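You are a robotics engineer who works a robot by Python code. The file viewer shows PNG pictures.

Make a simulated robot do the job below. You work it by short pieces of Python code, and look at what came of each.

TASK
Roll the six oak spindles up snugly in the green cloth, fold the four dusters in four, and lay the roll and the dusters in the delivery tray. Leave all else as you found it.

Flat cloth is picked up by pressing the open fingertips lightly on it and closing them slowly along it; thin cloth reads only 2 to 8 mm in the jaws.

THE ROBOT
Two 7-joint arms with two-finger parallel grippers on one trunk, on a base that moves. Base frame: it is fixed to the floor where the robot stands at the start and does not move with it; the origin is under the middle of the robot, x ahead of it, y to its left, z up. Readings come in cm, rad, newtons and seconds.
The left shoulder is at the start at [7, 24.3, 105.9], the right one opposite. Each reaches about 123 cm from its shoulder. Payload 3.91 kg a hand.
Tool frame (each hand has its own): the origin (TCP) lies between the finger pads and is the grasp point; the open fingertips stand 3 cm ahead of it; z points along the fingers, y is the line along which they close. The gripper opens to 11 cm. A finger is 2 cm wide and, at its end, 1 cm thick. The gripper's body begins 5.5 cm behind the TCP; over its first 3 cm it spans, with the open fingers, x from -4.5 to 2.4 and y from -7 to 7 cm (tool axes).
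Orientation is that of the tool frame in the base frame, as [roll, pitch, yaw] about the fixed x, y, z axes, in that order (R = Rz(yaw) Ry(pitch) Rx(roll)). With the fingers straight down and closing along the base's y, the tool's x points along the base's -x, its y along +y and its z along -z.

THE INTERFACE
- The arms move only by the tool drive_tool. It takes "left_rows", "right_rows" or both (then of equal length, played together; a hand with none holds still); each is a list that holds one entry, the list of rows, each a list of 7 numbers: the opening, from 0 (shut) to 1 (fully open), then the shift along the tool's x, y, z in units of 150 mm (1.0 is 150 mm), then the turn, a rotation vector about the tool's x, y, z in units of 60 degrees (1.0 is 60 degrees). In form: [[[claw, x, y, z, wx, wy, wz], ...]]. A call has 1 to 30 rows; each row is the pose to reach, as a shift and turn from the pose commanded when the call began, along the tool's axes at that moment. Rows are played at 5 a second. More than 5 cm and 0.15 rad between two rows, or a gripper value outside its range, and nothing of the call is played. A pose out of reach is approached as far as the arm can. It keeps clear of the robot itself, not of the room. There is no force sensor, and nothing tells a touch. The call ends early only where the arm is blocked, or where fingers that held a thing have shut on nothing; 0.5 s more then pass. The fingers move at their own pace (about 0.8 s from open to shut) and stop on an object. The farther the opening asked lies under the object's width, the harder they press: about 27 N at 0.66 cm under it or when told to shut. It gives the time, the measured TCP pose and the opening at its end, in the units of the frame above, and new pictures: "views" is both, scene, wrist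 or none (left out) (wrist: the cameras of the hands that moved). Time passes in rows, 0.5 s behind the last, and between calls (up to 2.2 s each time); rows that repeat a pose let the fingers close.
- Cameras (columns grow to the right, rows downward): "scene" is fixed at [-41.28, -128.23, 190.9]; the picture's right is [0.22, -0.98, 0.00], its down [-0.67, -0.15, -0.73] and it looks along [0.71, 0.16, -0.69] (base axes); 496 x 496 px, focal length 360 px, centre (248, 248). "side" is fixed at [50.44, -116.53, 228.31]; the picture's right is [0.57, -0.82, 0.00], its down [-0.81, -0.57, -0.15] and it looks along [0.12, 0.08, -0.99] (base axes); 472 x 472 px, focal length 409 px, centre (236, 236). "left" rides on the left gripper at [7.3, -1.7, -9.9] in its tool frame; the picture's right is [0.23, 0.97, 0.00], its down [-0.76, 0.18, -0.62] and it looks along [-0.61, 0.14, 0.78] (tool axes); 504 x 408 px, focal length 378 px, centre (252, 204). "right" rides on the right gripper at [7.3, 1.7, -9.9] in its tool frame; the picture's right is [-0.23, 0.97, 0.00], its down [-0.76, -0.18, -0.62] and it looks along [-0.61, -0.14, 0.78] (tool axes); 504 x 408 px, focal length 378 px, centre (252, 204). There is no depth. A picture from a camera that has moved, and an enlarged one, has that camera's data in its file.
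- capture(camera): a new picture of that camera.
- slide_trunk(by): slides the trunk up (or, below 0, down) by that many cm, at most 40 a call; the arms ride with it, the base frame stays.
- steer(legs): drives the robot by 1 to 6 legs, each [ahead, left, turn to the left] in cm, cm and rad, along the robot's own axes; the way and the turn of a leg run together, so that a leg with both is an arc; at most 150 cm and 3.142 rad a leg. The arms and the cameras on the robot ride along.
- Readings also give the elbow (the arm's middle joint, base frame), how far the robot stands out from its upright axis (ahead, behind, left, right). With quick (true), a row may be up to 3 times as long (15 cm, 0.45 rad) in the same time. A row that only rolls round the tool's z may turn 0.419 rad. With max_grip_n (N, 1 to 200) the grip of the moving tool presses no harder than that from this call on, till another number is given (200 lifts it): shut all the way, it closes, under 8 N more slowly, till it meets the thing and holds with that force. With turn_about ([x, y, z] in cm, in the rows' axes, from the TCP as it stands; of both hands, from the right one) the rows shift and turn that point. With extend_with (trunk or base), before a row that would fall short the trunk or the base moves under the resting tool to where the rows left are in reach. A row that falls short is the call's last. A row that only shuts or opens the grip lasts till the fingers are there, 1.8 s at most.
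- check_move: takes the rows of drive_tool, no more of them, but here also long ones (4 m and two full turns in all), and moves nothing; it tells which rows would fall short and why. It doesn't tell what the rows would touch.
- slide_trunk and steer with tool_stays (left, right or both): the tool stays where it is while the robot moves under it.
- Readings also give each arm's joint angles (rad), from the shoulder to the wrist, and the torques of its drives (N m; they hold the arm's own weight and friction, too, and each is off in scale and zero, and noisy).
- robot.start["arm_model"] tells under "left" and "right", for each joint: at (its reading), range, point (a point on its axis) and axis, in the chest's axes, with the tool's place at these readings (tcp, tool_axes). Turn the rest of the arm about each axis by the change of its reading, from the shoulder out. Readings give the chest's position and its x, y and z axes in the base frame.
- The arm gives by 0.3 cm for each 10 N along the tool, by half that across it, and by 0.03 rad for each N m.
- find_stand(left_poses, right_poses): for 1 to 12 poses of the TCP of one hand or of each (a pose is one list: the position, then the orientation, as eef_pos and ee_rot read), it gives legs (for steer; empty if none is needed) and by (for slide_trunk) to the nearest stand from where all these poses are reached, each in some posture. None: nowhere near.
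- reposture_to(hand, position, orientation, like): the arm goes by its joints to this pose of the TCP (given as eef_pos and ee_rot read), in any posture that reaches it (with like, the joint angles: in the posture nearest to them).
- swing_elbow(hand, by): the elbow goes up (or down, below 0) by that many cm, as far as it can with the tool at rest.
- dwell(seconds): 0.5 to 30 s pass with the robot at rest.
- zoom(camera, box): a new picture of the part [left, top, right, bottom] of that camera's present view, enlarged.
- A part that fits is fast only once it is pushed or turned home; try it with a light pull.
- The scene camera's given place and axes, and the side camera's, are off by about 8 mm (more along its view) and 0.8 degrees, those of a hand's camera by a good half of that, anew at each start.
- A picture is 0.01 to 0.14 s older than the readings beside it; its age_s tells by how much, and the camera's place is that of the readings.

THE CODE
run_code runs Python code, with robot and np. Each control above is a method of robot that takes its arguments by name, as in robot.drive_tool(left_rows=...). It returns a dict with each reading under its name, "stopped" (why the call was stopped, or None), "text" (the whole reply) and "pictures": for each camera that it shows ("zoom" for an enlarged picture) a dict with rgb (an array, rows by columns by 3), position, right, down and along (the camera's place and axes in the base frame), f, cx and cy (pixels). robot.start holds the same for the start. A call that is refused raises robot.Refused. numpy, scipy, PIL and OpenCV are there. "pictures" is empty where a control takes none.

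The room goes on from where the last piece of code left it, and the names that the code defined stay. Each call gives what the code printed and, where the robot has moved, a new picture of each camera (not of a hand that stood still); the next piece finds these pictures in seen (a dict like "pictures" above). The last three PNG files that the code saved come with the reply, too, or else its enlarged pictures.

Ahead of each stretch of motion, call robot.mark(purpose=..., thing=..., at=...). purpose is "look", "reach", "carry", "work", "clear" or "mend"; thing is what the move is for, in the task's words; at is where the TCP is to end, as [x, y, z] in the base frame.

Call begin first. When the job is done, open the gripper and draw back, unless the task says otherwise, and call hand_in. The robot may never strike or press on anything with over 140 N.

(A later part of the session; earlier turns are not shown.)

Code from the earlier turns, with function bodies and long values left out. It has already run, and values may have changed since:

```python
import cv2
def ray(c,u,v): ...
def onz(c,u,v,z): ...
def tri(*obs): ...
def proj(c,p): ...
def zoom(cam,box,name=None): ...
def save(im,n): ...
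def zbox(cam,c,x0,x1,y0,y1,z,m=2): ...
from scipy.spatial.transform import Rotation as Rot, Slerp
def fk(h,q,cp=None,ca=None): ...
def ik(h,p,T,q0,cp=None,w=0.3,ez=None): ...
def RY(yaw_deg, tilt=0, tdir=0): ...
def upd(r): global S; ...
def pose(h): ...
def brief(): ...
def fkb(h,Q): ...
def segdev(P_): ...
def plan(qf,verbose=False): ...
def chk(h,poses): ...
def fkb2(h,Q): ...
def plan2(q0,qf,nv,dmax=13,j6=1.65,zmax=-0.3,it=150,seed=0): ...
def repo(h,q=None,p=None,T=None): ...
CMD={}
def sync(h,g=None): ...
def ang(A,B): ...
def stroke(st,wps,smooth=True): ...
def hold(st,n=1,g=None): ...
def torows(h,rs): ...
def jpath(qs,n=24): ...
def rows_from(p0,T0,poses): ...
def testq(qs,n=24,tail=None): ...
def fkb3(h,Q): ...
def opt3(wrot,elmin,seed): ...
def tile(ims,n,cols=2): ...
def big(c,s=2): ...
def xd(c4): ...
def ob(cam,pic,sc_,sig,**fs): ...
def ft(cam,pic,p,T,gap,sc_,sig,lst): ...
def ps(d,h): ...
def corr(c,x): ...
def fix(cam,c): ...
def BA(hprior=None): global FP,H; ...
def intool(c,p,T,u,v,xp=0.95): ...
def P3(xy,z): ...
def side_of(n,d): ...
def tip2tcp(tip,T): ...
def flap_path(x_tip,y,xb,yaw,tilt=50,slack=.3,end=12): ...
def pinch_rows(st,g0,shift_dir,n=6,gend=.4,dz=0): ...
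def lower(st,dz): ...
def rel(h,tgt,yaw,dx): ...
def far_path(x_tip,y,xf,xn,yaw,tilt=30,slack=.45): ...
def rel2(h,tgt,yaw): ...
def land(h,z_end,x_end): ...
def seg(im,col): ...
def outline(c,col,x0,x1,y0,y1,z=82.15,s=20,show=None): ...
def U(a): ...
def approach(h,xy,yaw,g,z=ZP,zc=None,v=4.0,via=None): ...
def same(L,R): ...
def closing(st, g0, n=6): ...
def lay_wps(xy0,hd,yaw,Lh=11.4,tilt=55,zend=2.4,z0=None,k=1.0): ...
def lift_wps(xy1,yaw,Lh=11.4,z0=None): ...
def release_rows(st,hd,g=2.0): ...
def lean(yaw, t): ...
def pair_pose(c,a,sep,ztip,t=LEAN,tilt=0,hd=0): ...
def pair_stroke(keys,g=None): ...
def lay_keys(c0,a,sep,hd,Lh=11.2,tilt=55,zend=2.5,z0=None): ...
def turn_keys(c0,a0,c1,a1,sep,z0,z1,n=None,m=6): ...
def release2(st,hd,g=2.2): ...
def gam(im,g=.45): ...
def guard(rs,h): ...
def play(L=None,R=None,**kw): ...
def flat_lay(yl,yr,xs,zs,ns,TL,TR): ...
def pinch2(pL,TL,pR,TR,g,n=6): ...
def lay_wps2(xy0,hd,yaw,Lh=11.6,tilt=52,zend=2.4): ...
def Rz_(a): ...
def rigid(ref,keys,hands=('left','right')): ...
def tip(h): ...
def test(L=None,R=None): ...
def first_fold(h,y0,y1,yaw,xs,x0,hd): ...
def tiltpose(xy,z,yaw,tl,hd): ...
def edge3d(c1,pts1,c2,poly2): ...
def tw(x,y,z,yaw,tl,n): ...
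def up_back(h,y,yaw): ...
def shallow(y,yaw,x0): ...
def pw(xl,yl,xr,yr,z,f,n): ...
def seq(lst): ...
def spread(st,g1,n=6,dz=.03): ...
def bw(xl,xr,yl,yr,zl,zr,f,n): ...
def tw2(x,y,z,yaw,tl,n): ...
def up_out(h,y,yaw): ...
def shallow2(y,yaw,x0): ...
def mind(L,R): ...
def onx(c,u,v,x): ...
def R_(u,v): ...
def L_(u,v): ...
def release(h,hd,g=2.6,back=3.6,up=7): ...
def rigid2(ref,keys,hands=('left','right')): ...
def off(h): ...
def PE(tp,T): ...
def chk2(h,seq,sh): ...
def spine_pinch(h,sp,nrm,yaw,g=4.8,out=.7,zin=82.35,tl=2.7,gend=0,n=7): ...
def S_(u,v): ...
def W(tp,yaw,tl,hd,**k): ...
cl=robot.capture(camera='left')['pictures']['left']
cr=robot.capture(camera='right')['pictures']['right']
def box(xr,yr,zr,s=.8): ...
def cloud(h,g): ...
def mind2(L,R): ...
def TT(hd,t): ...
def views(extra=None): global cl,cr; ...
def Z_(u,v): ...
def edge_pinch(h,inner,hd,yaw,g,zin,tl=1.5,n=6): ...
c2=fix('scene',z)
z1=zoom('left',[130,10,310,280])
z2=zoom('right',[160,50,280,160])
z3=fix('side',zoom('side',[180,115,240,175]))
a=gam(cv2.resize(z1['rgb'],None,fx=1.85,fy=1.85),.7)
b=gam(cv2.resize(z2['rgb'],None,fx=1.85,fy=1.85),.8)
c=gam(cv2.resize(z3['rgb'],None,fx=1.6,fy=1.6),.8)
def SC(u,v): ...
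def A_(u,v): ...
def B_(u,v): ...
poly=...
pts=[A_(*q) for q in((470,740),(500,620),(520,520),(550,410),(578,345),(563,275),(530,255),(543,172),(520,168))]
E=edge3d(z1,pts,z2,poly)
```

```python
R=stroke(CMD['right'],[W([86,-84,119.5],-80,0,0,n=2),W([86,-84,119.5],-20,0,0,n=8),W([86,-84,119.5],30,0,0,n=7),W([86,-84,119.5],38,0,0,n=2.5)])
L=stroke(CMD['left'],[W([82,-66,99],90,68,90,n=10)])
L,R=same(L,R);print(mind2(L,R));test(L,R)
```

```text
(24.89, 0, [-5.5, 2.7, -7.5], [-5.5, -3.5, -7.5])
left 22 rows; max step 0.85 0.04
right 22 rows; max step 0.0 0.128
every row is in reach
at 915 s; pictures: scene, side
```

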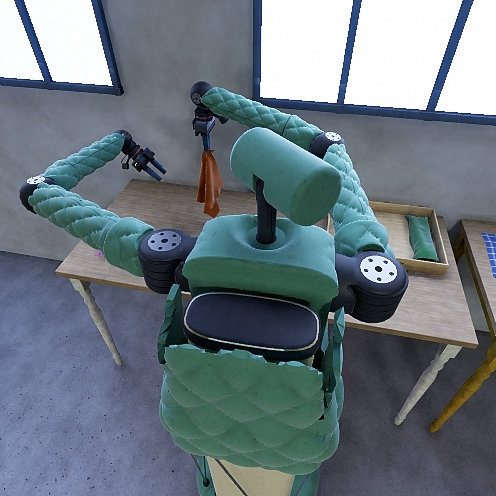

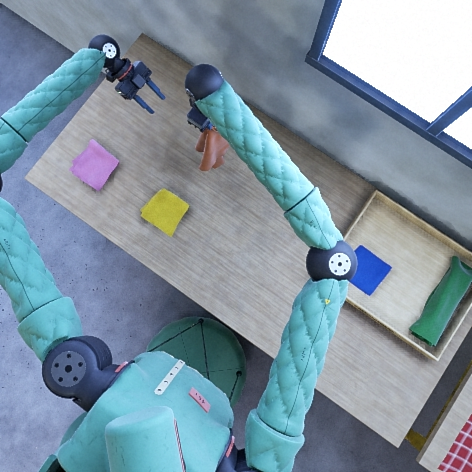

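```python
try: play(L=L,R=R,resync=False)
except RuntimeError as ex: print(ex)
z=zoom('scene',[165,145,245,225]);c2=fix('scene',z);z3=fix('side',zoom('side',[170,110,230,170]))
views([gam(cv2.resize(z['rgb'],None,fx=1.8,fy=1.8),.7),gam(cv2.resize(z3['rgb'],None,fx=1.8,fy=1.8),.8)])
```

```text
left at [ 81.94 -63.19 100.23] err [-0.06  0.03  0.11] rot err [0.004, 0.003, 0.004] gap 4.84 elbow [32.7, -45.3, 122.5] t 919.3
right at [ 85.9  -84.07 122.59] err [-0.1  -0.07  0.09] rot err [-0.0, -0.0, -0.003] gap 0.23 elbow [69.0, -131.6, 132.9] t 919.3
at 920 s; pictures: scene, right, left, side, b.png
```

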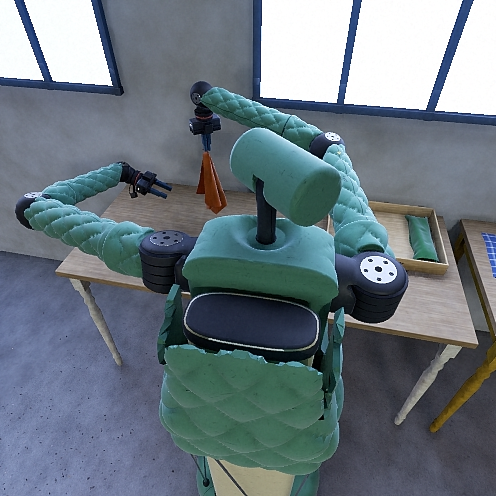

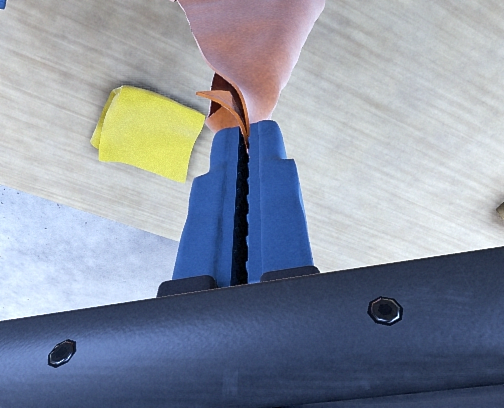

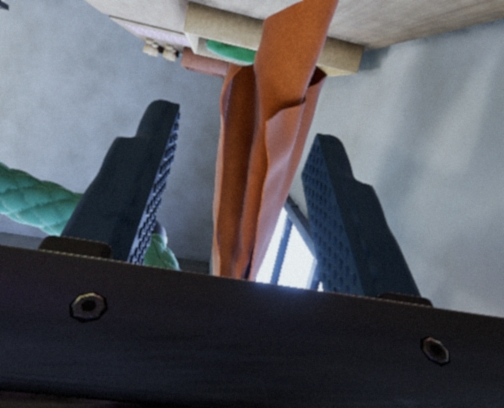

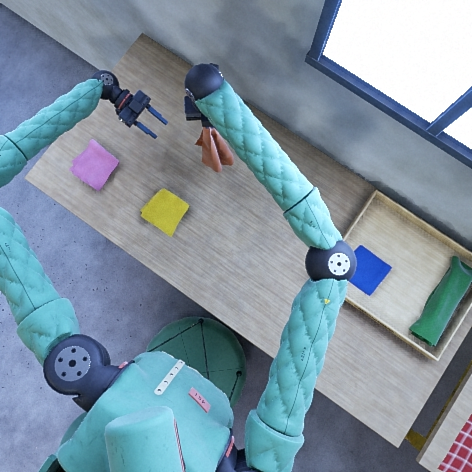

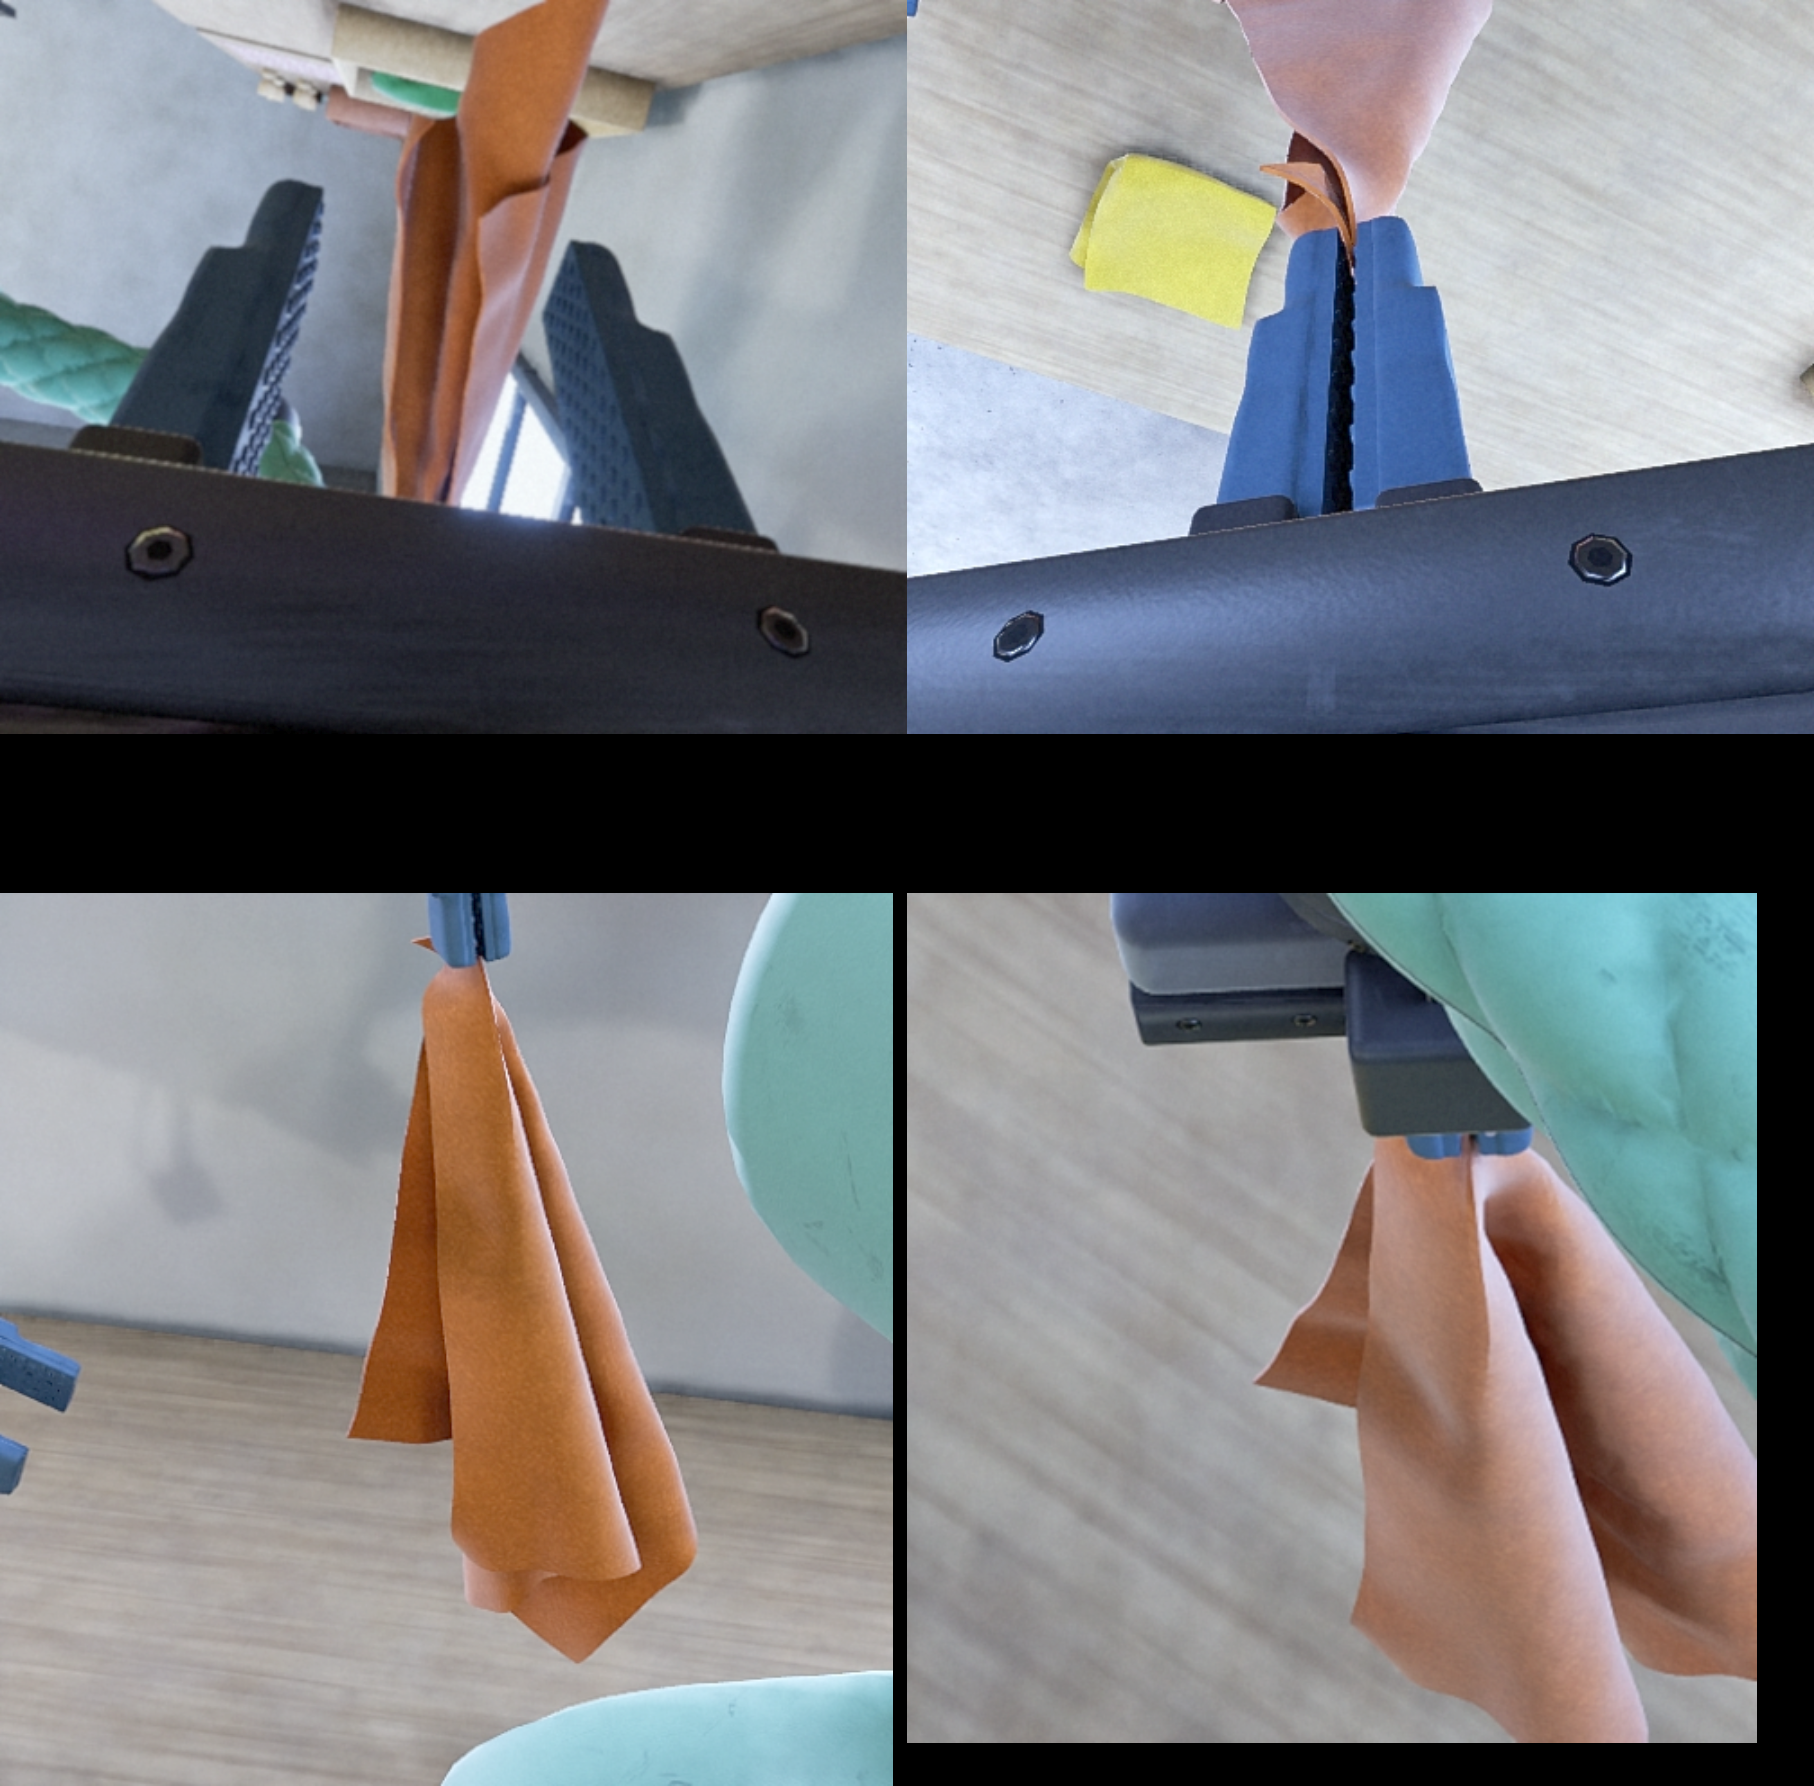

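```python
def SD(u,v): return ((u-907)/1.8,(v-893)/1.8)
print('L2 corner',tri((c2,*SC(453,1535)),(z3,*SD(1352,1620))),tri((c2,*SC(453,1535)),(cl,*L_(398,175))),tri((z3,*SD(1352,1620)),(cl,*L_(398,175))))
print('L4 corner',tri((c2,*SC(348,1437)),(z3,*SD(1255,1383)),(cl,*L_(478,218))))
E=edge3d(c2,[SC(*q) for q in((447,1350),(452,1450),(453,1535),(485,1567),(560,1578),(638,1567))],z3,[SD(*q) for q in((1372,1200),(1362,1350),(1360,1450),(1365,1570),(1352,1620),(1405,1675),(1475,1700),(1510,1740))])
z1=zoom('left',[190,40,330,200]);save(gam(cv2.resize(z1['rgb'],None,fx=2,fy=2),.6),'a.png')
print([(proj(z1,p)*2).round() for p in E])
```

```text
L2 corner (array([ 81.3 , -82.38,  96.84]), [0.25, 0.25]) (array([ 80.61, -82.93,  97.59]), [0.18, 0.18]) (array([ 80.87, -82.38,  97.76]), [0.17, 0.17])
L4 corner (array([ 84.09, -77.52,  98.7 ]), [0.16, 0.16, 0.26])
(248.33333333333331, 253.88888888888889) [253. 344.] (array([ 81.41, -83.13, 105.42]), [0.0, 0.0])
(251.11111111111111, 309.44444444444446) [248. 399.] (array([ 80.35, -83.31, 101.6 ]), [0.0, 0.0])
(251.66666666666666, 356.6666666666667) [256. 413.] (array([ 81.12, -82.71,  96.97]), [0.01, 0.01])
(269.44444444444446, 374.44444444444446) [282. 436.] (array([ 81.27, -83.84,  95.49]), [0.0, 0.0])
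(311.1111111111111, 380.55555555555554) [335. 471.] (array([ 81.4 , -86.69,  95.31]), [0.16, 0.16])
(354.44444444444446, 374.44444444444446) [335. 471.] (array([ 81.29, -88.46,  96.5 ]), [1.64, 1.64])
[array([259., 763.]), array([238., 527.]), array([341., 249.]), array([366., 155.]), array([369., 154.]), array([346., 225.])]
at 920 s; pictures: a.png
```

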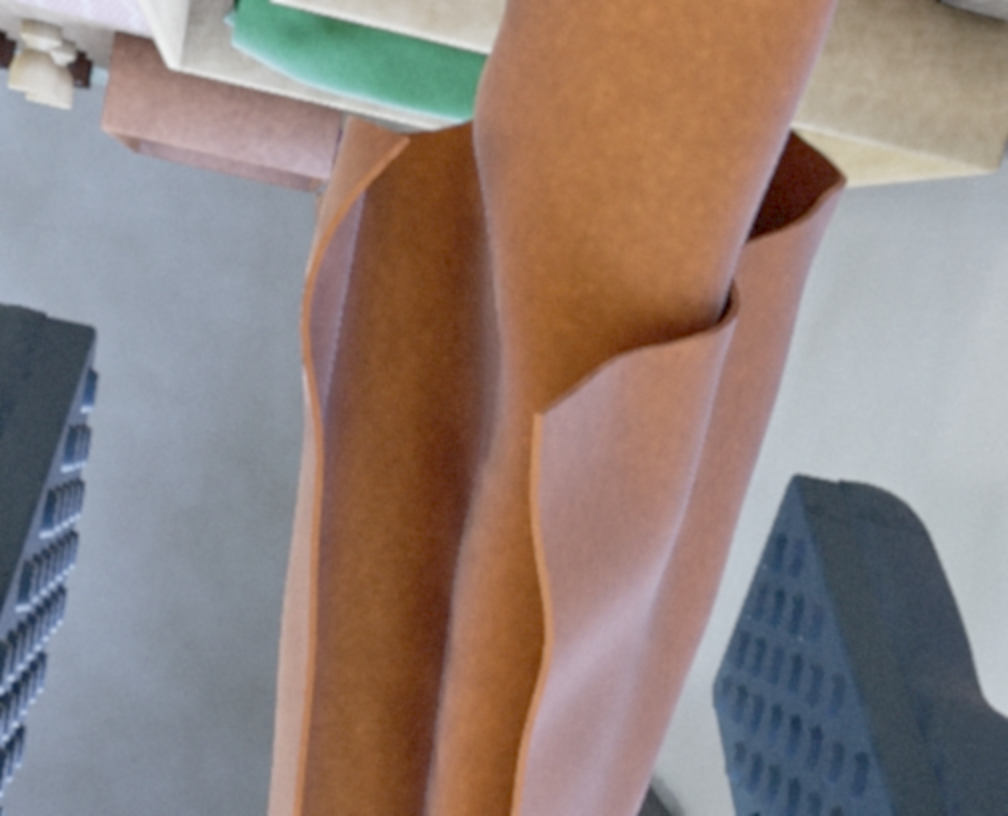

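```python
def ony(c,u,v,y):
    o,d=ray(c,u,v);return o+d*(y-o[1])/d[1]
print([ony(z1,u/2,v/2,-82.6).round(2).tolist() for u,v in((408,140),(350,200),(305,310),(318,420),(305,800))],ony(z1,476/2,120/2,-85).round(2))
L=stroke(CMD['left'],[W([81.2,-75,97.8],90,84,90,g=3.3,n=5),W([81.1,-80,97.3],90,85,90,n=3),W([81.1,-86.0,96.8],90,85,90,n=5)])
try: play(L=L,resync=False)
except RuntimeError as ex: print(ex)
z=zoom('scene',[165,145,245,225]);z3=fix('side',zoom('side',[170,110,230,170]))
views([gam(cv2.resize(z['rgb'],None,fx=1.8,fy=1.8),.7),gam(cv2.resize(z3['rgb'],None,fx=1.8,fy=1.8),.8)])
```

```text
[[81.81, -82.6, 95.2], [81.11, -82.6, 96.24], [80.75, -82.6, 97.99], [81.27, -82.6, 99.6], [82.25, -82.6, 105.77]] [ 82.95 -85.    94.5 ]
left at [ 81.04 -83.04  97.14] err [-0.06 -0.03  0.08] rot err [0.004, -0.001, -0.0] gap 3.33 elbow [32.4, -50.3, 104.5] t 923.5
at 926 s; pictures: scene, left, side, b.png
```

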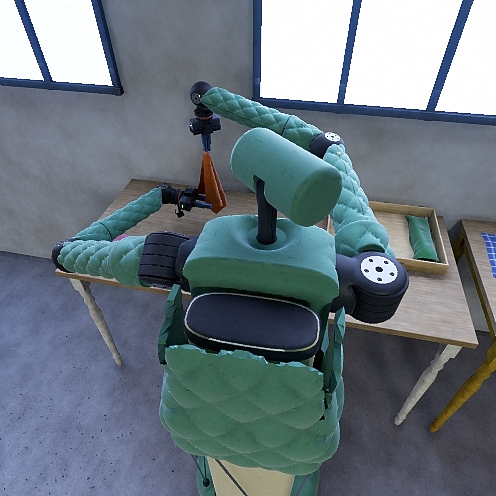

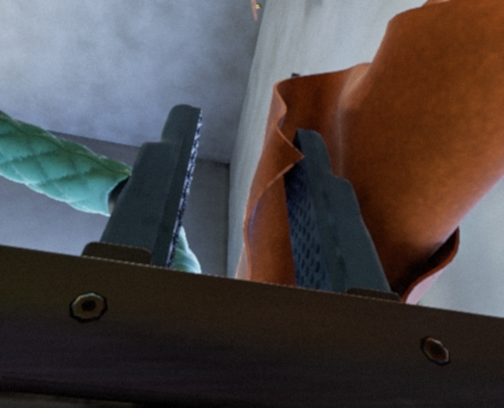

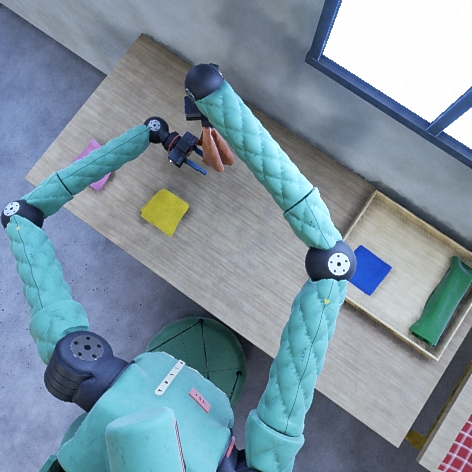

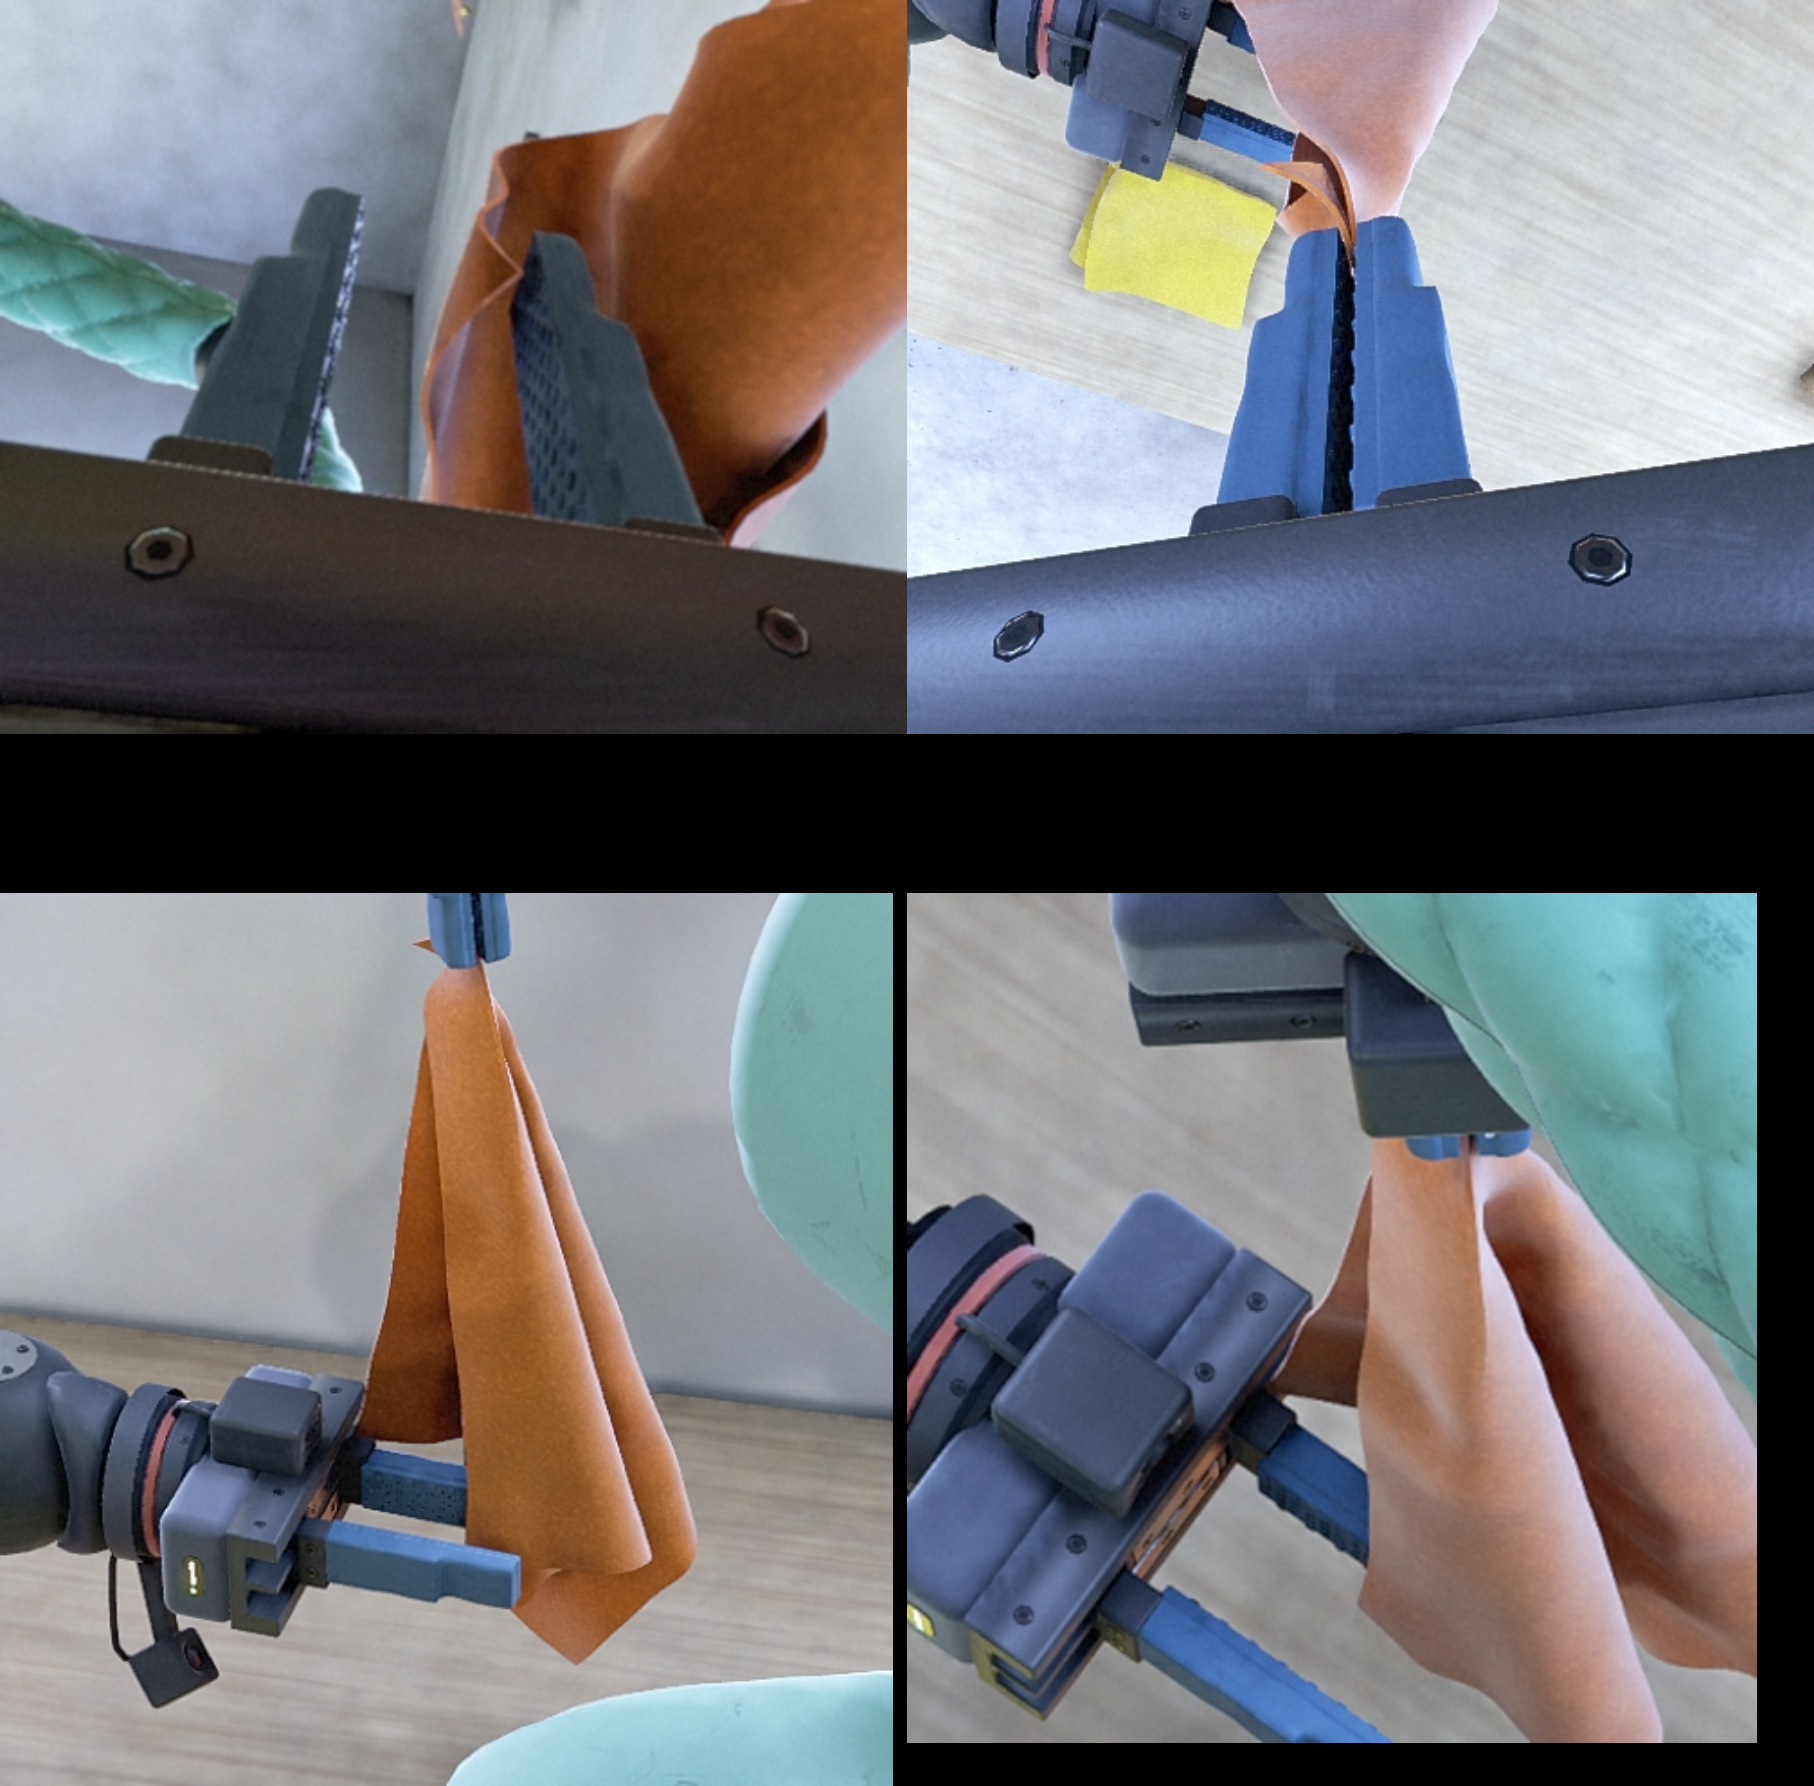

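```python
L=stroke(CMD['left'],[dict(d=[.3,-.5,.1],g=1.6,n=3),dict(g=0,n=3)],smooth=False);L+=hold(L[-1],1)
try: play(L=L,resync=False)
except RuntimeError as ex: print(ex)
z=zoom('scene',[165,145,245,225]);c2=fix('scene',z);z3=fix('side',zoom('side',[170,110,230,170]))
views([gam(cv2.resize(z['rgb'],None,fx=1.8,fy=1.8),.7),gam(cv2.resize(z3['rgb'],None,fx=1.8,fy=1.8),.8)])
print(tip('left'),tip('right'),np.linalg.norm(tip('left')-tip('right')))
```

```text
left at [ 81.32 -83.48  97.27] err [-0.08  0.03  0.11] rot err [-0.001, 0.003, -0.001] gap 0.2 elbow [32.4, -51.2, 102.8] t 927.8
[ 81.4 -86.5  96.9] [ 86.  -84.  119.5] 23.19849133025681
at 928 s; pictures: scene, left, side, b.png
```

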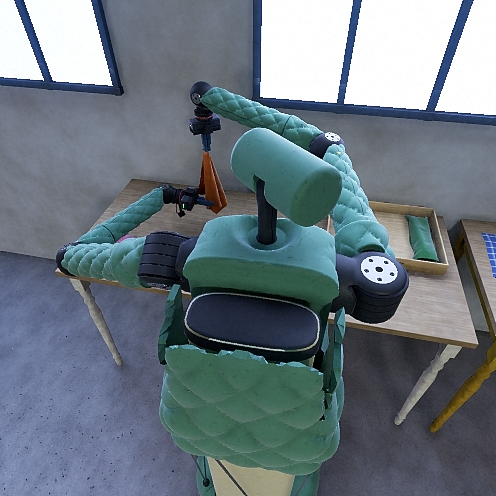

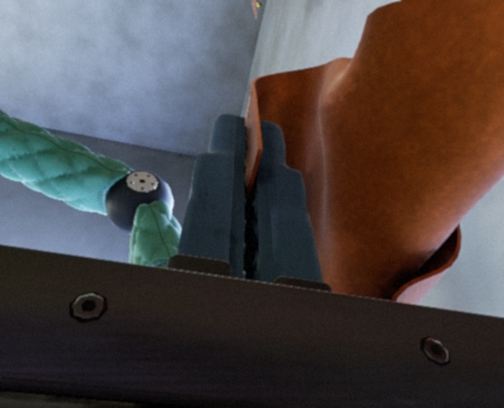

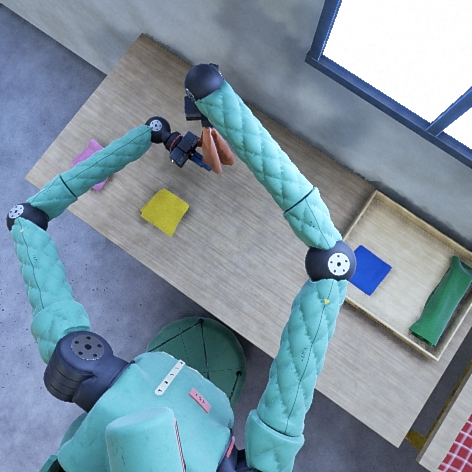

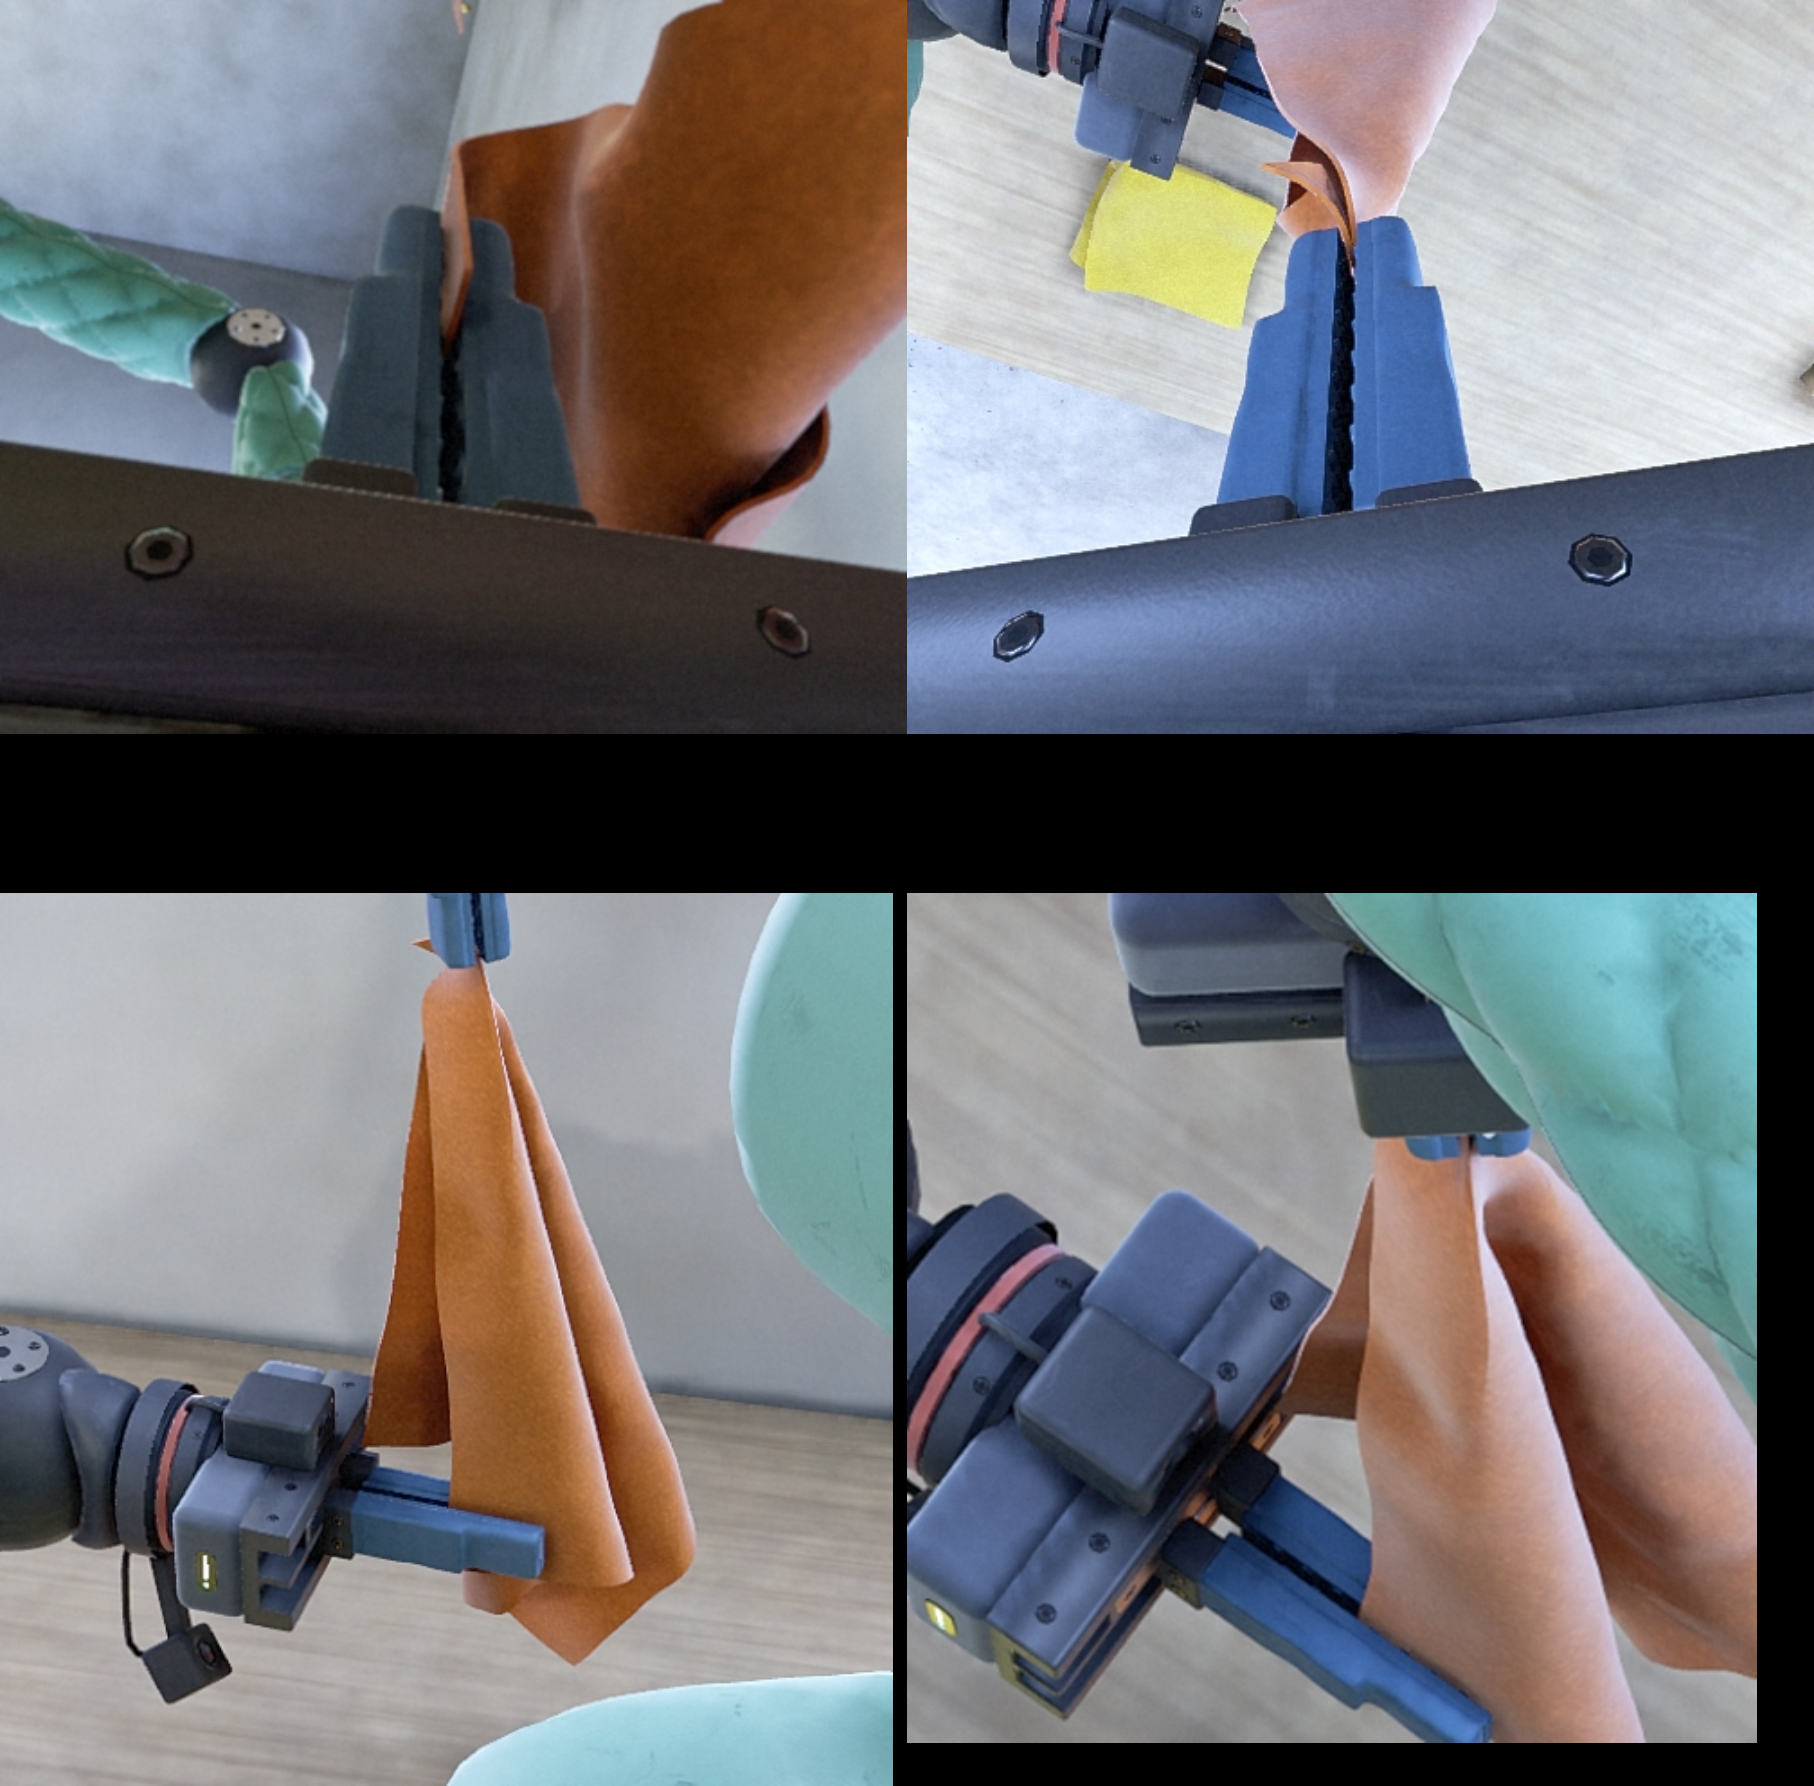

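```python
TL0=CMD['left'][1];TL1=RY(180);sl=Slerp([0,1],Rot.from_matrix([TL0,TL1]))
m0=(tip('left')+tip('right'))/2;d0=tip('right')-tip('left');d0/=np.linalg.norm(d0);d1=np.array([22,0,-1.0]);d1/=np.linalg.norm(d1)
m1=np.array([85,-99,107.5]);om=np.arccos(d0@d1);WL=[];WR=[]
for k,t in enumerate(np.linspace(0,1,9)[1:]):
    d=(np.sin((1-t)*om)*d0+np.sin(t*om)*d1)/np.sin(om);sep=21.5 if t<1 else 22.0;m=m0+(m1-m0)*t+[0,0,2.5*np.sin(np.pi*t)]
    Tl=sl(t).as_matrix();Tr=RY(38*(1-t));n=3.2 if k in(0,7) else 2.4
    WL.append(dict(p=tip2tcp(m-d*sep/2,Tl),T=Tl,n=n));WR.append(dict(p=tip2tcp(m+d*sep/2,Tr),T=Tr,n=n))
L=stroke(CMD['left'],WL);R=stroke(CMD['right'],WR);print(mind2(L,R));test(L,R)
```

```text
(10.97, 20, [-5.5, 3.5, -7.5], [-5.5, -3.5, -7.5])
left 23 rows; max step 1.35 0.105
right 23 rows; max step 1.38 0.034
every row is in reach
at 928 s; pictures: scene, side
```

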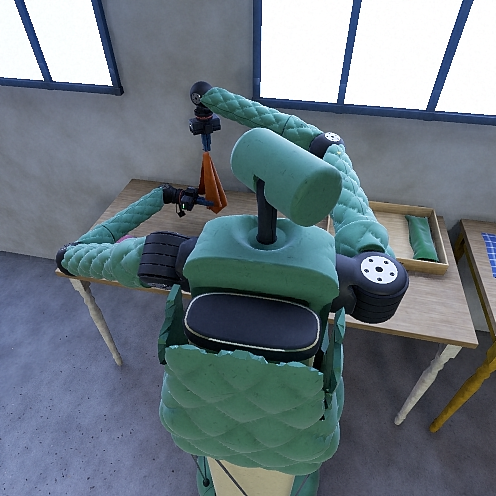

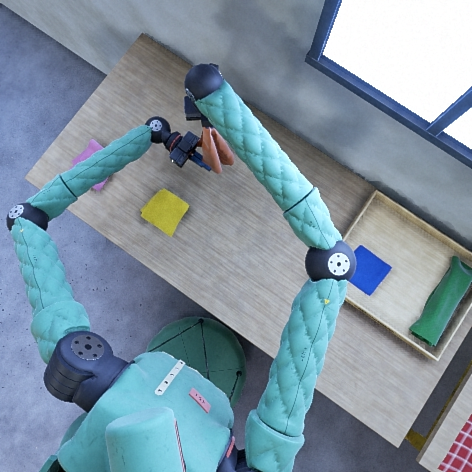

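```python
try: play(L=L,R=R,resync=False)
except RuntimeError as ex: print(ex)
z3=fix('side',zoom('side',[185,115,275,205]))
views([gam(cv2.resize(z3['rgb'],None,fx=1.6,fy=1.6),.8)]);print(tip('left'),tip('right'))
```

```text
left at [ 73.94 -99.   111.06] err [-0.07  0.    0.06] rot err [0.004, 0.002, 0.0] gap 0.2 elbow [50.7, -56.1, 119.2] t 932.9
right at [ 95.81 -99.02 110.11] err [-0.18 -0.02  0.11] rot err [-0.0, -0.004, 0.004] gap 0.23 elbow [70.9, -143.5, 125.71] t 932.9
[ 74.01 -99.   108.  ] [ 95.99 -99.   107.  ]
at 935 s; pictures: scene, right, left, side, b.png
```

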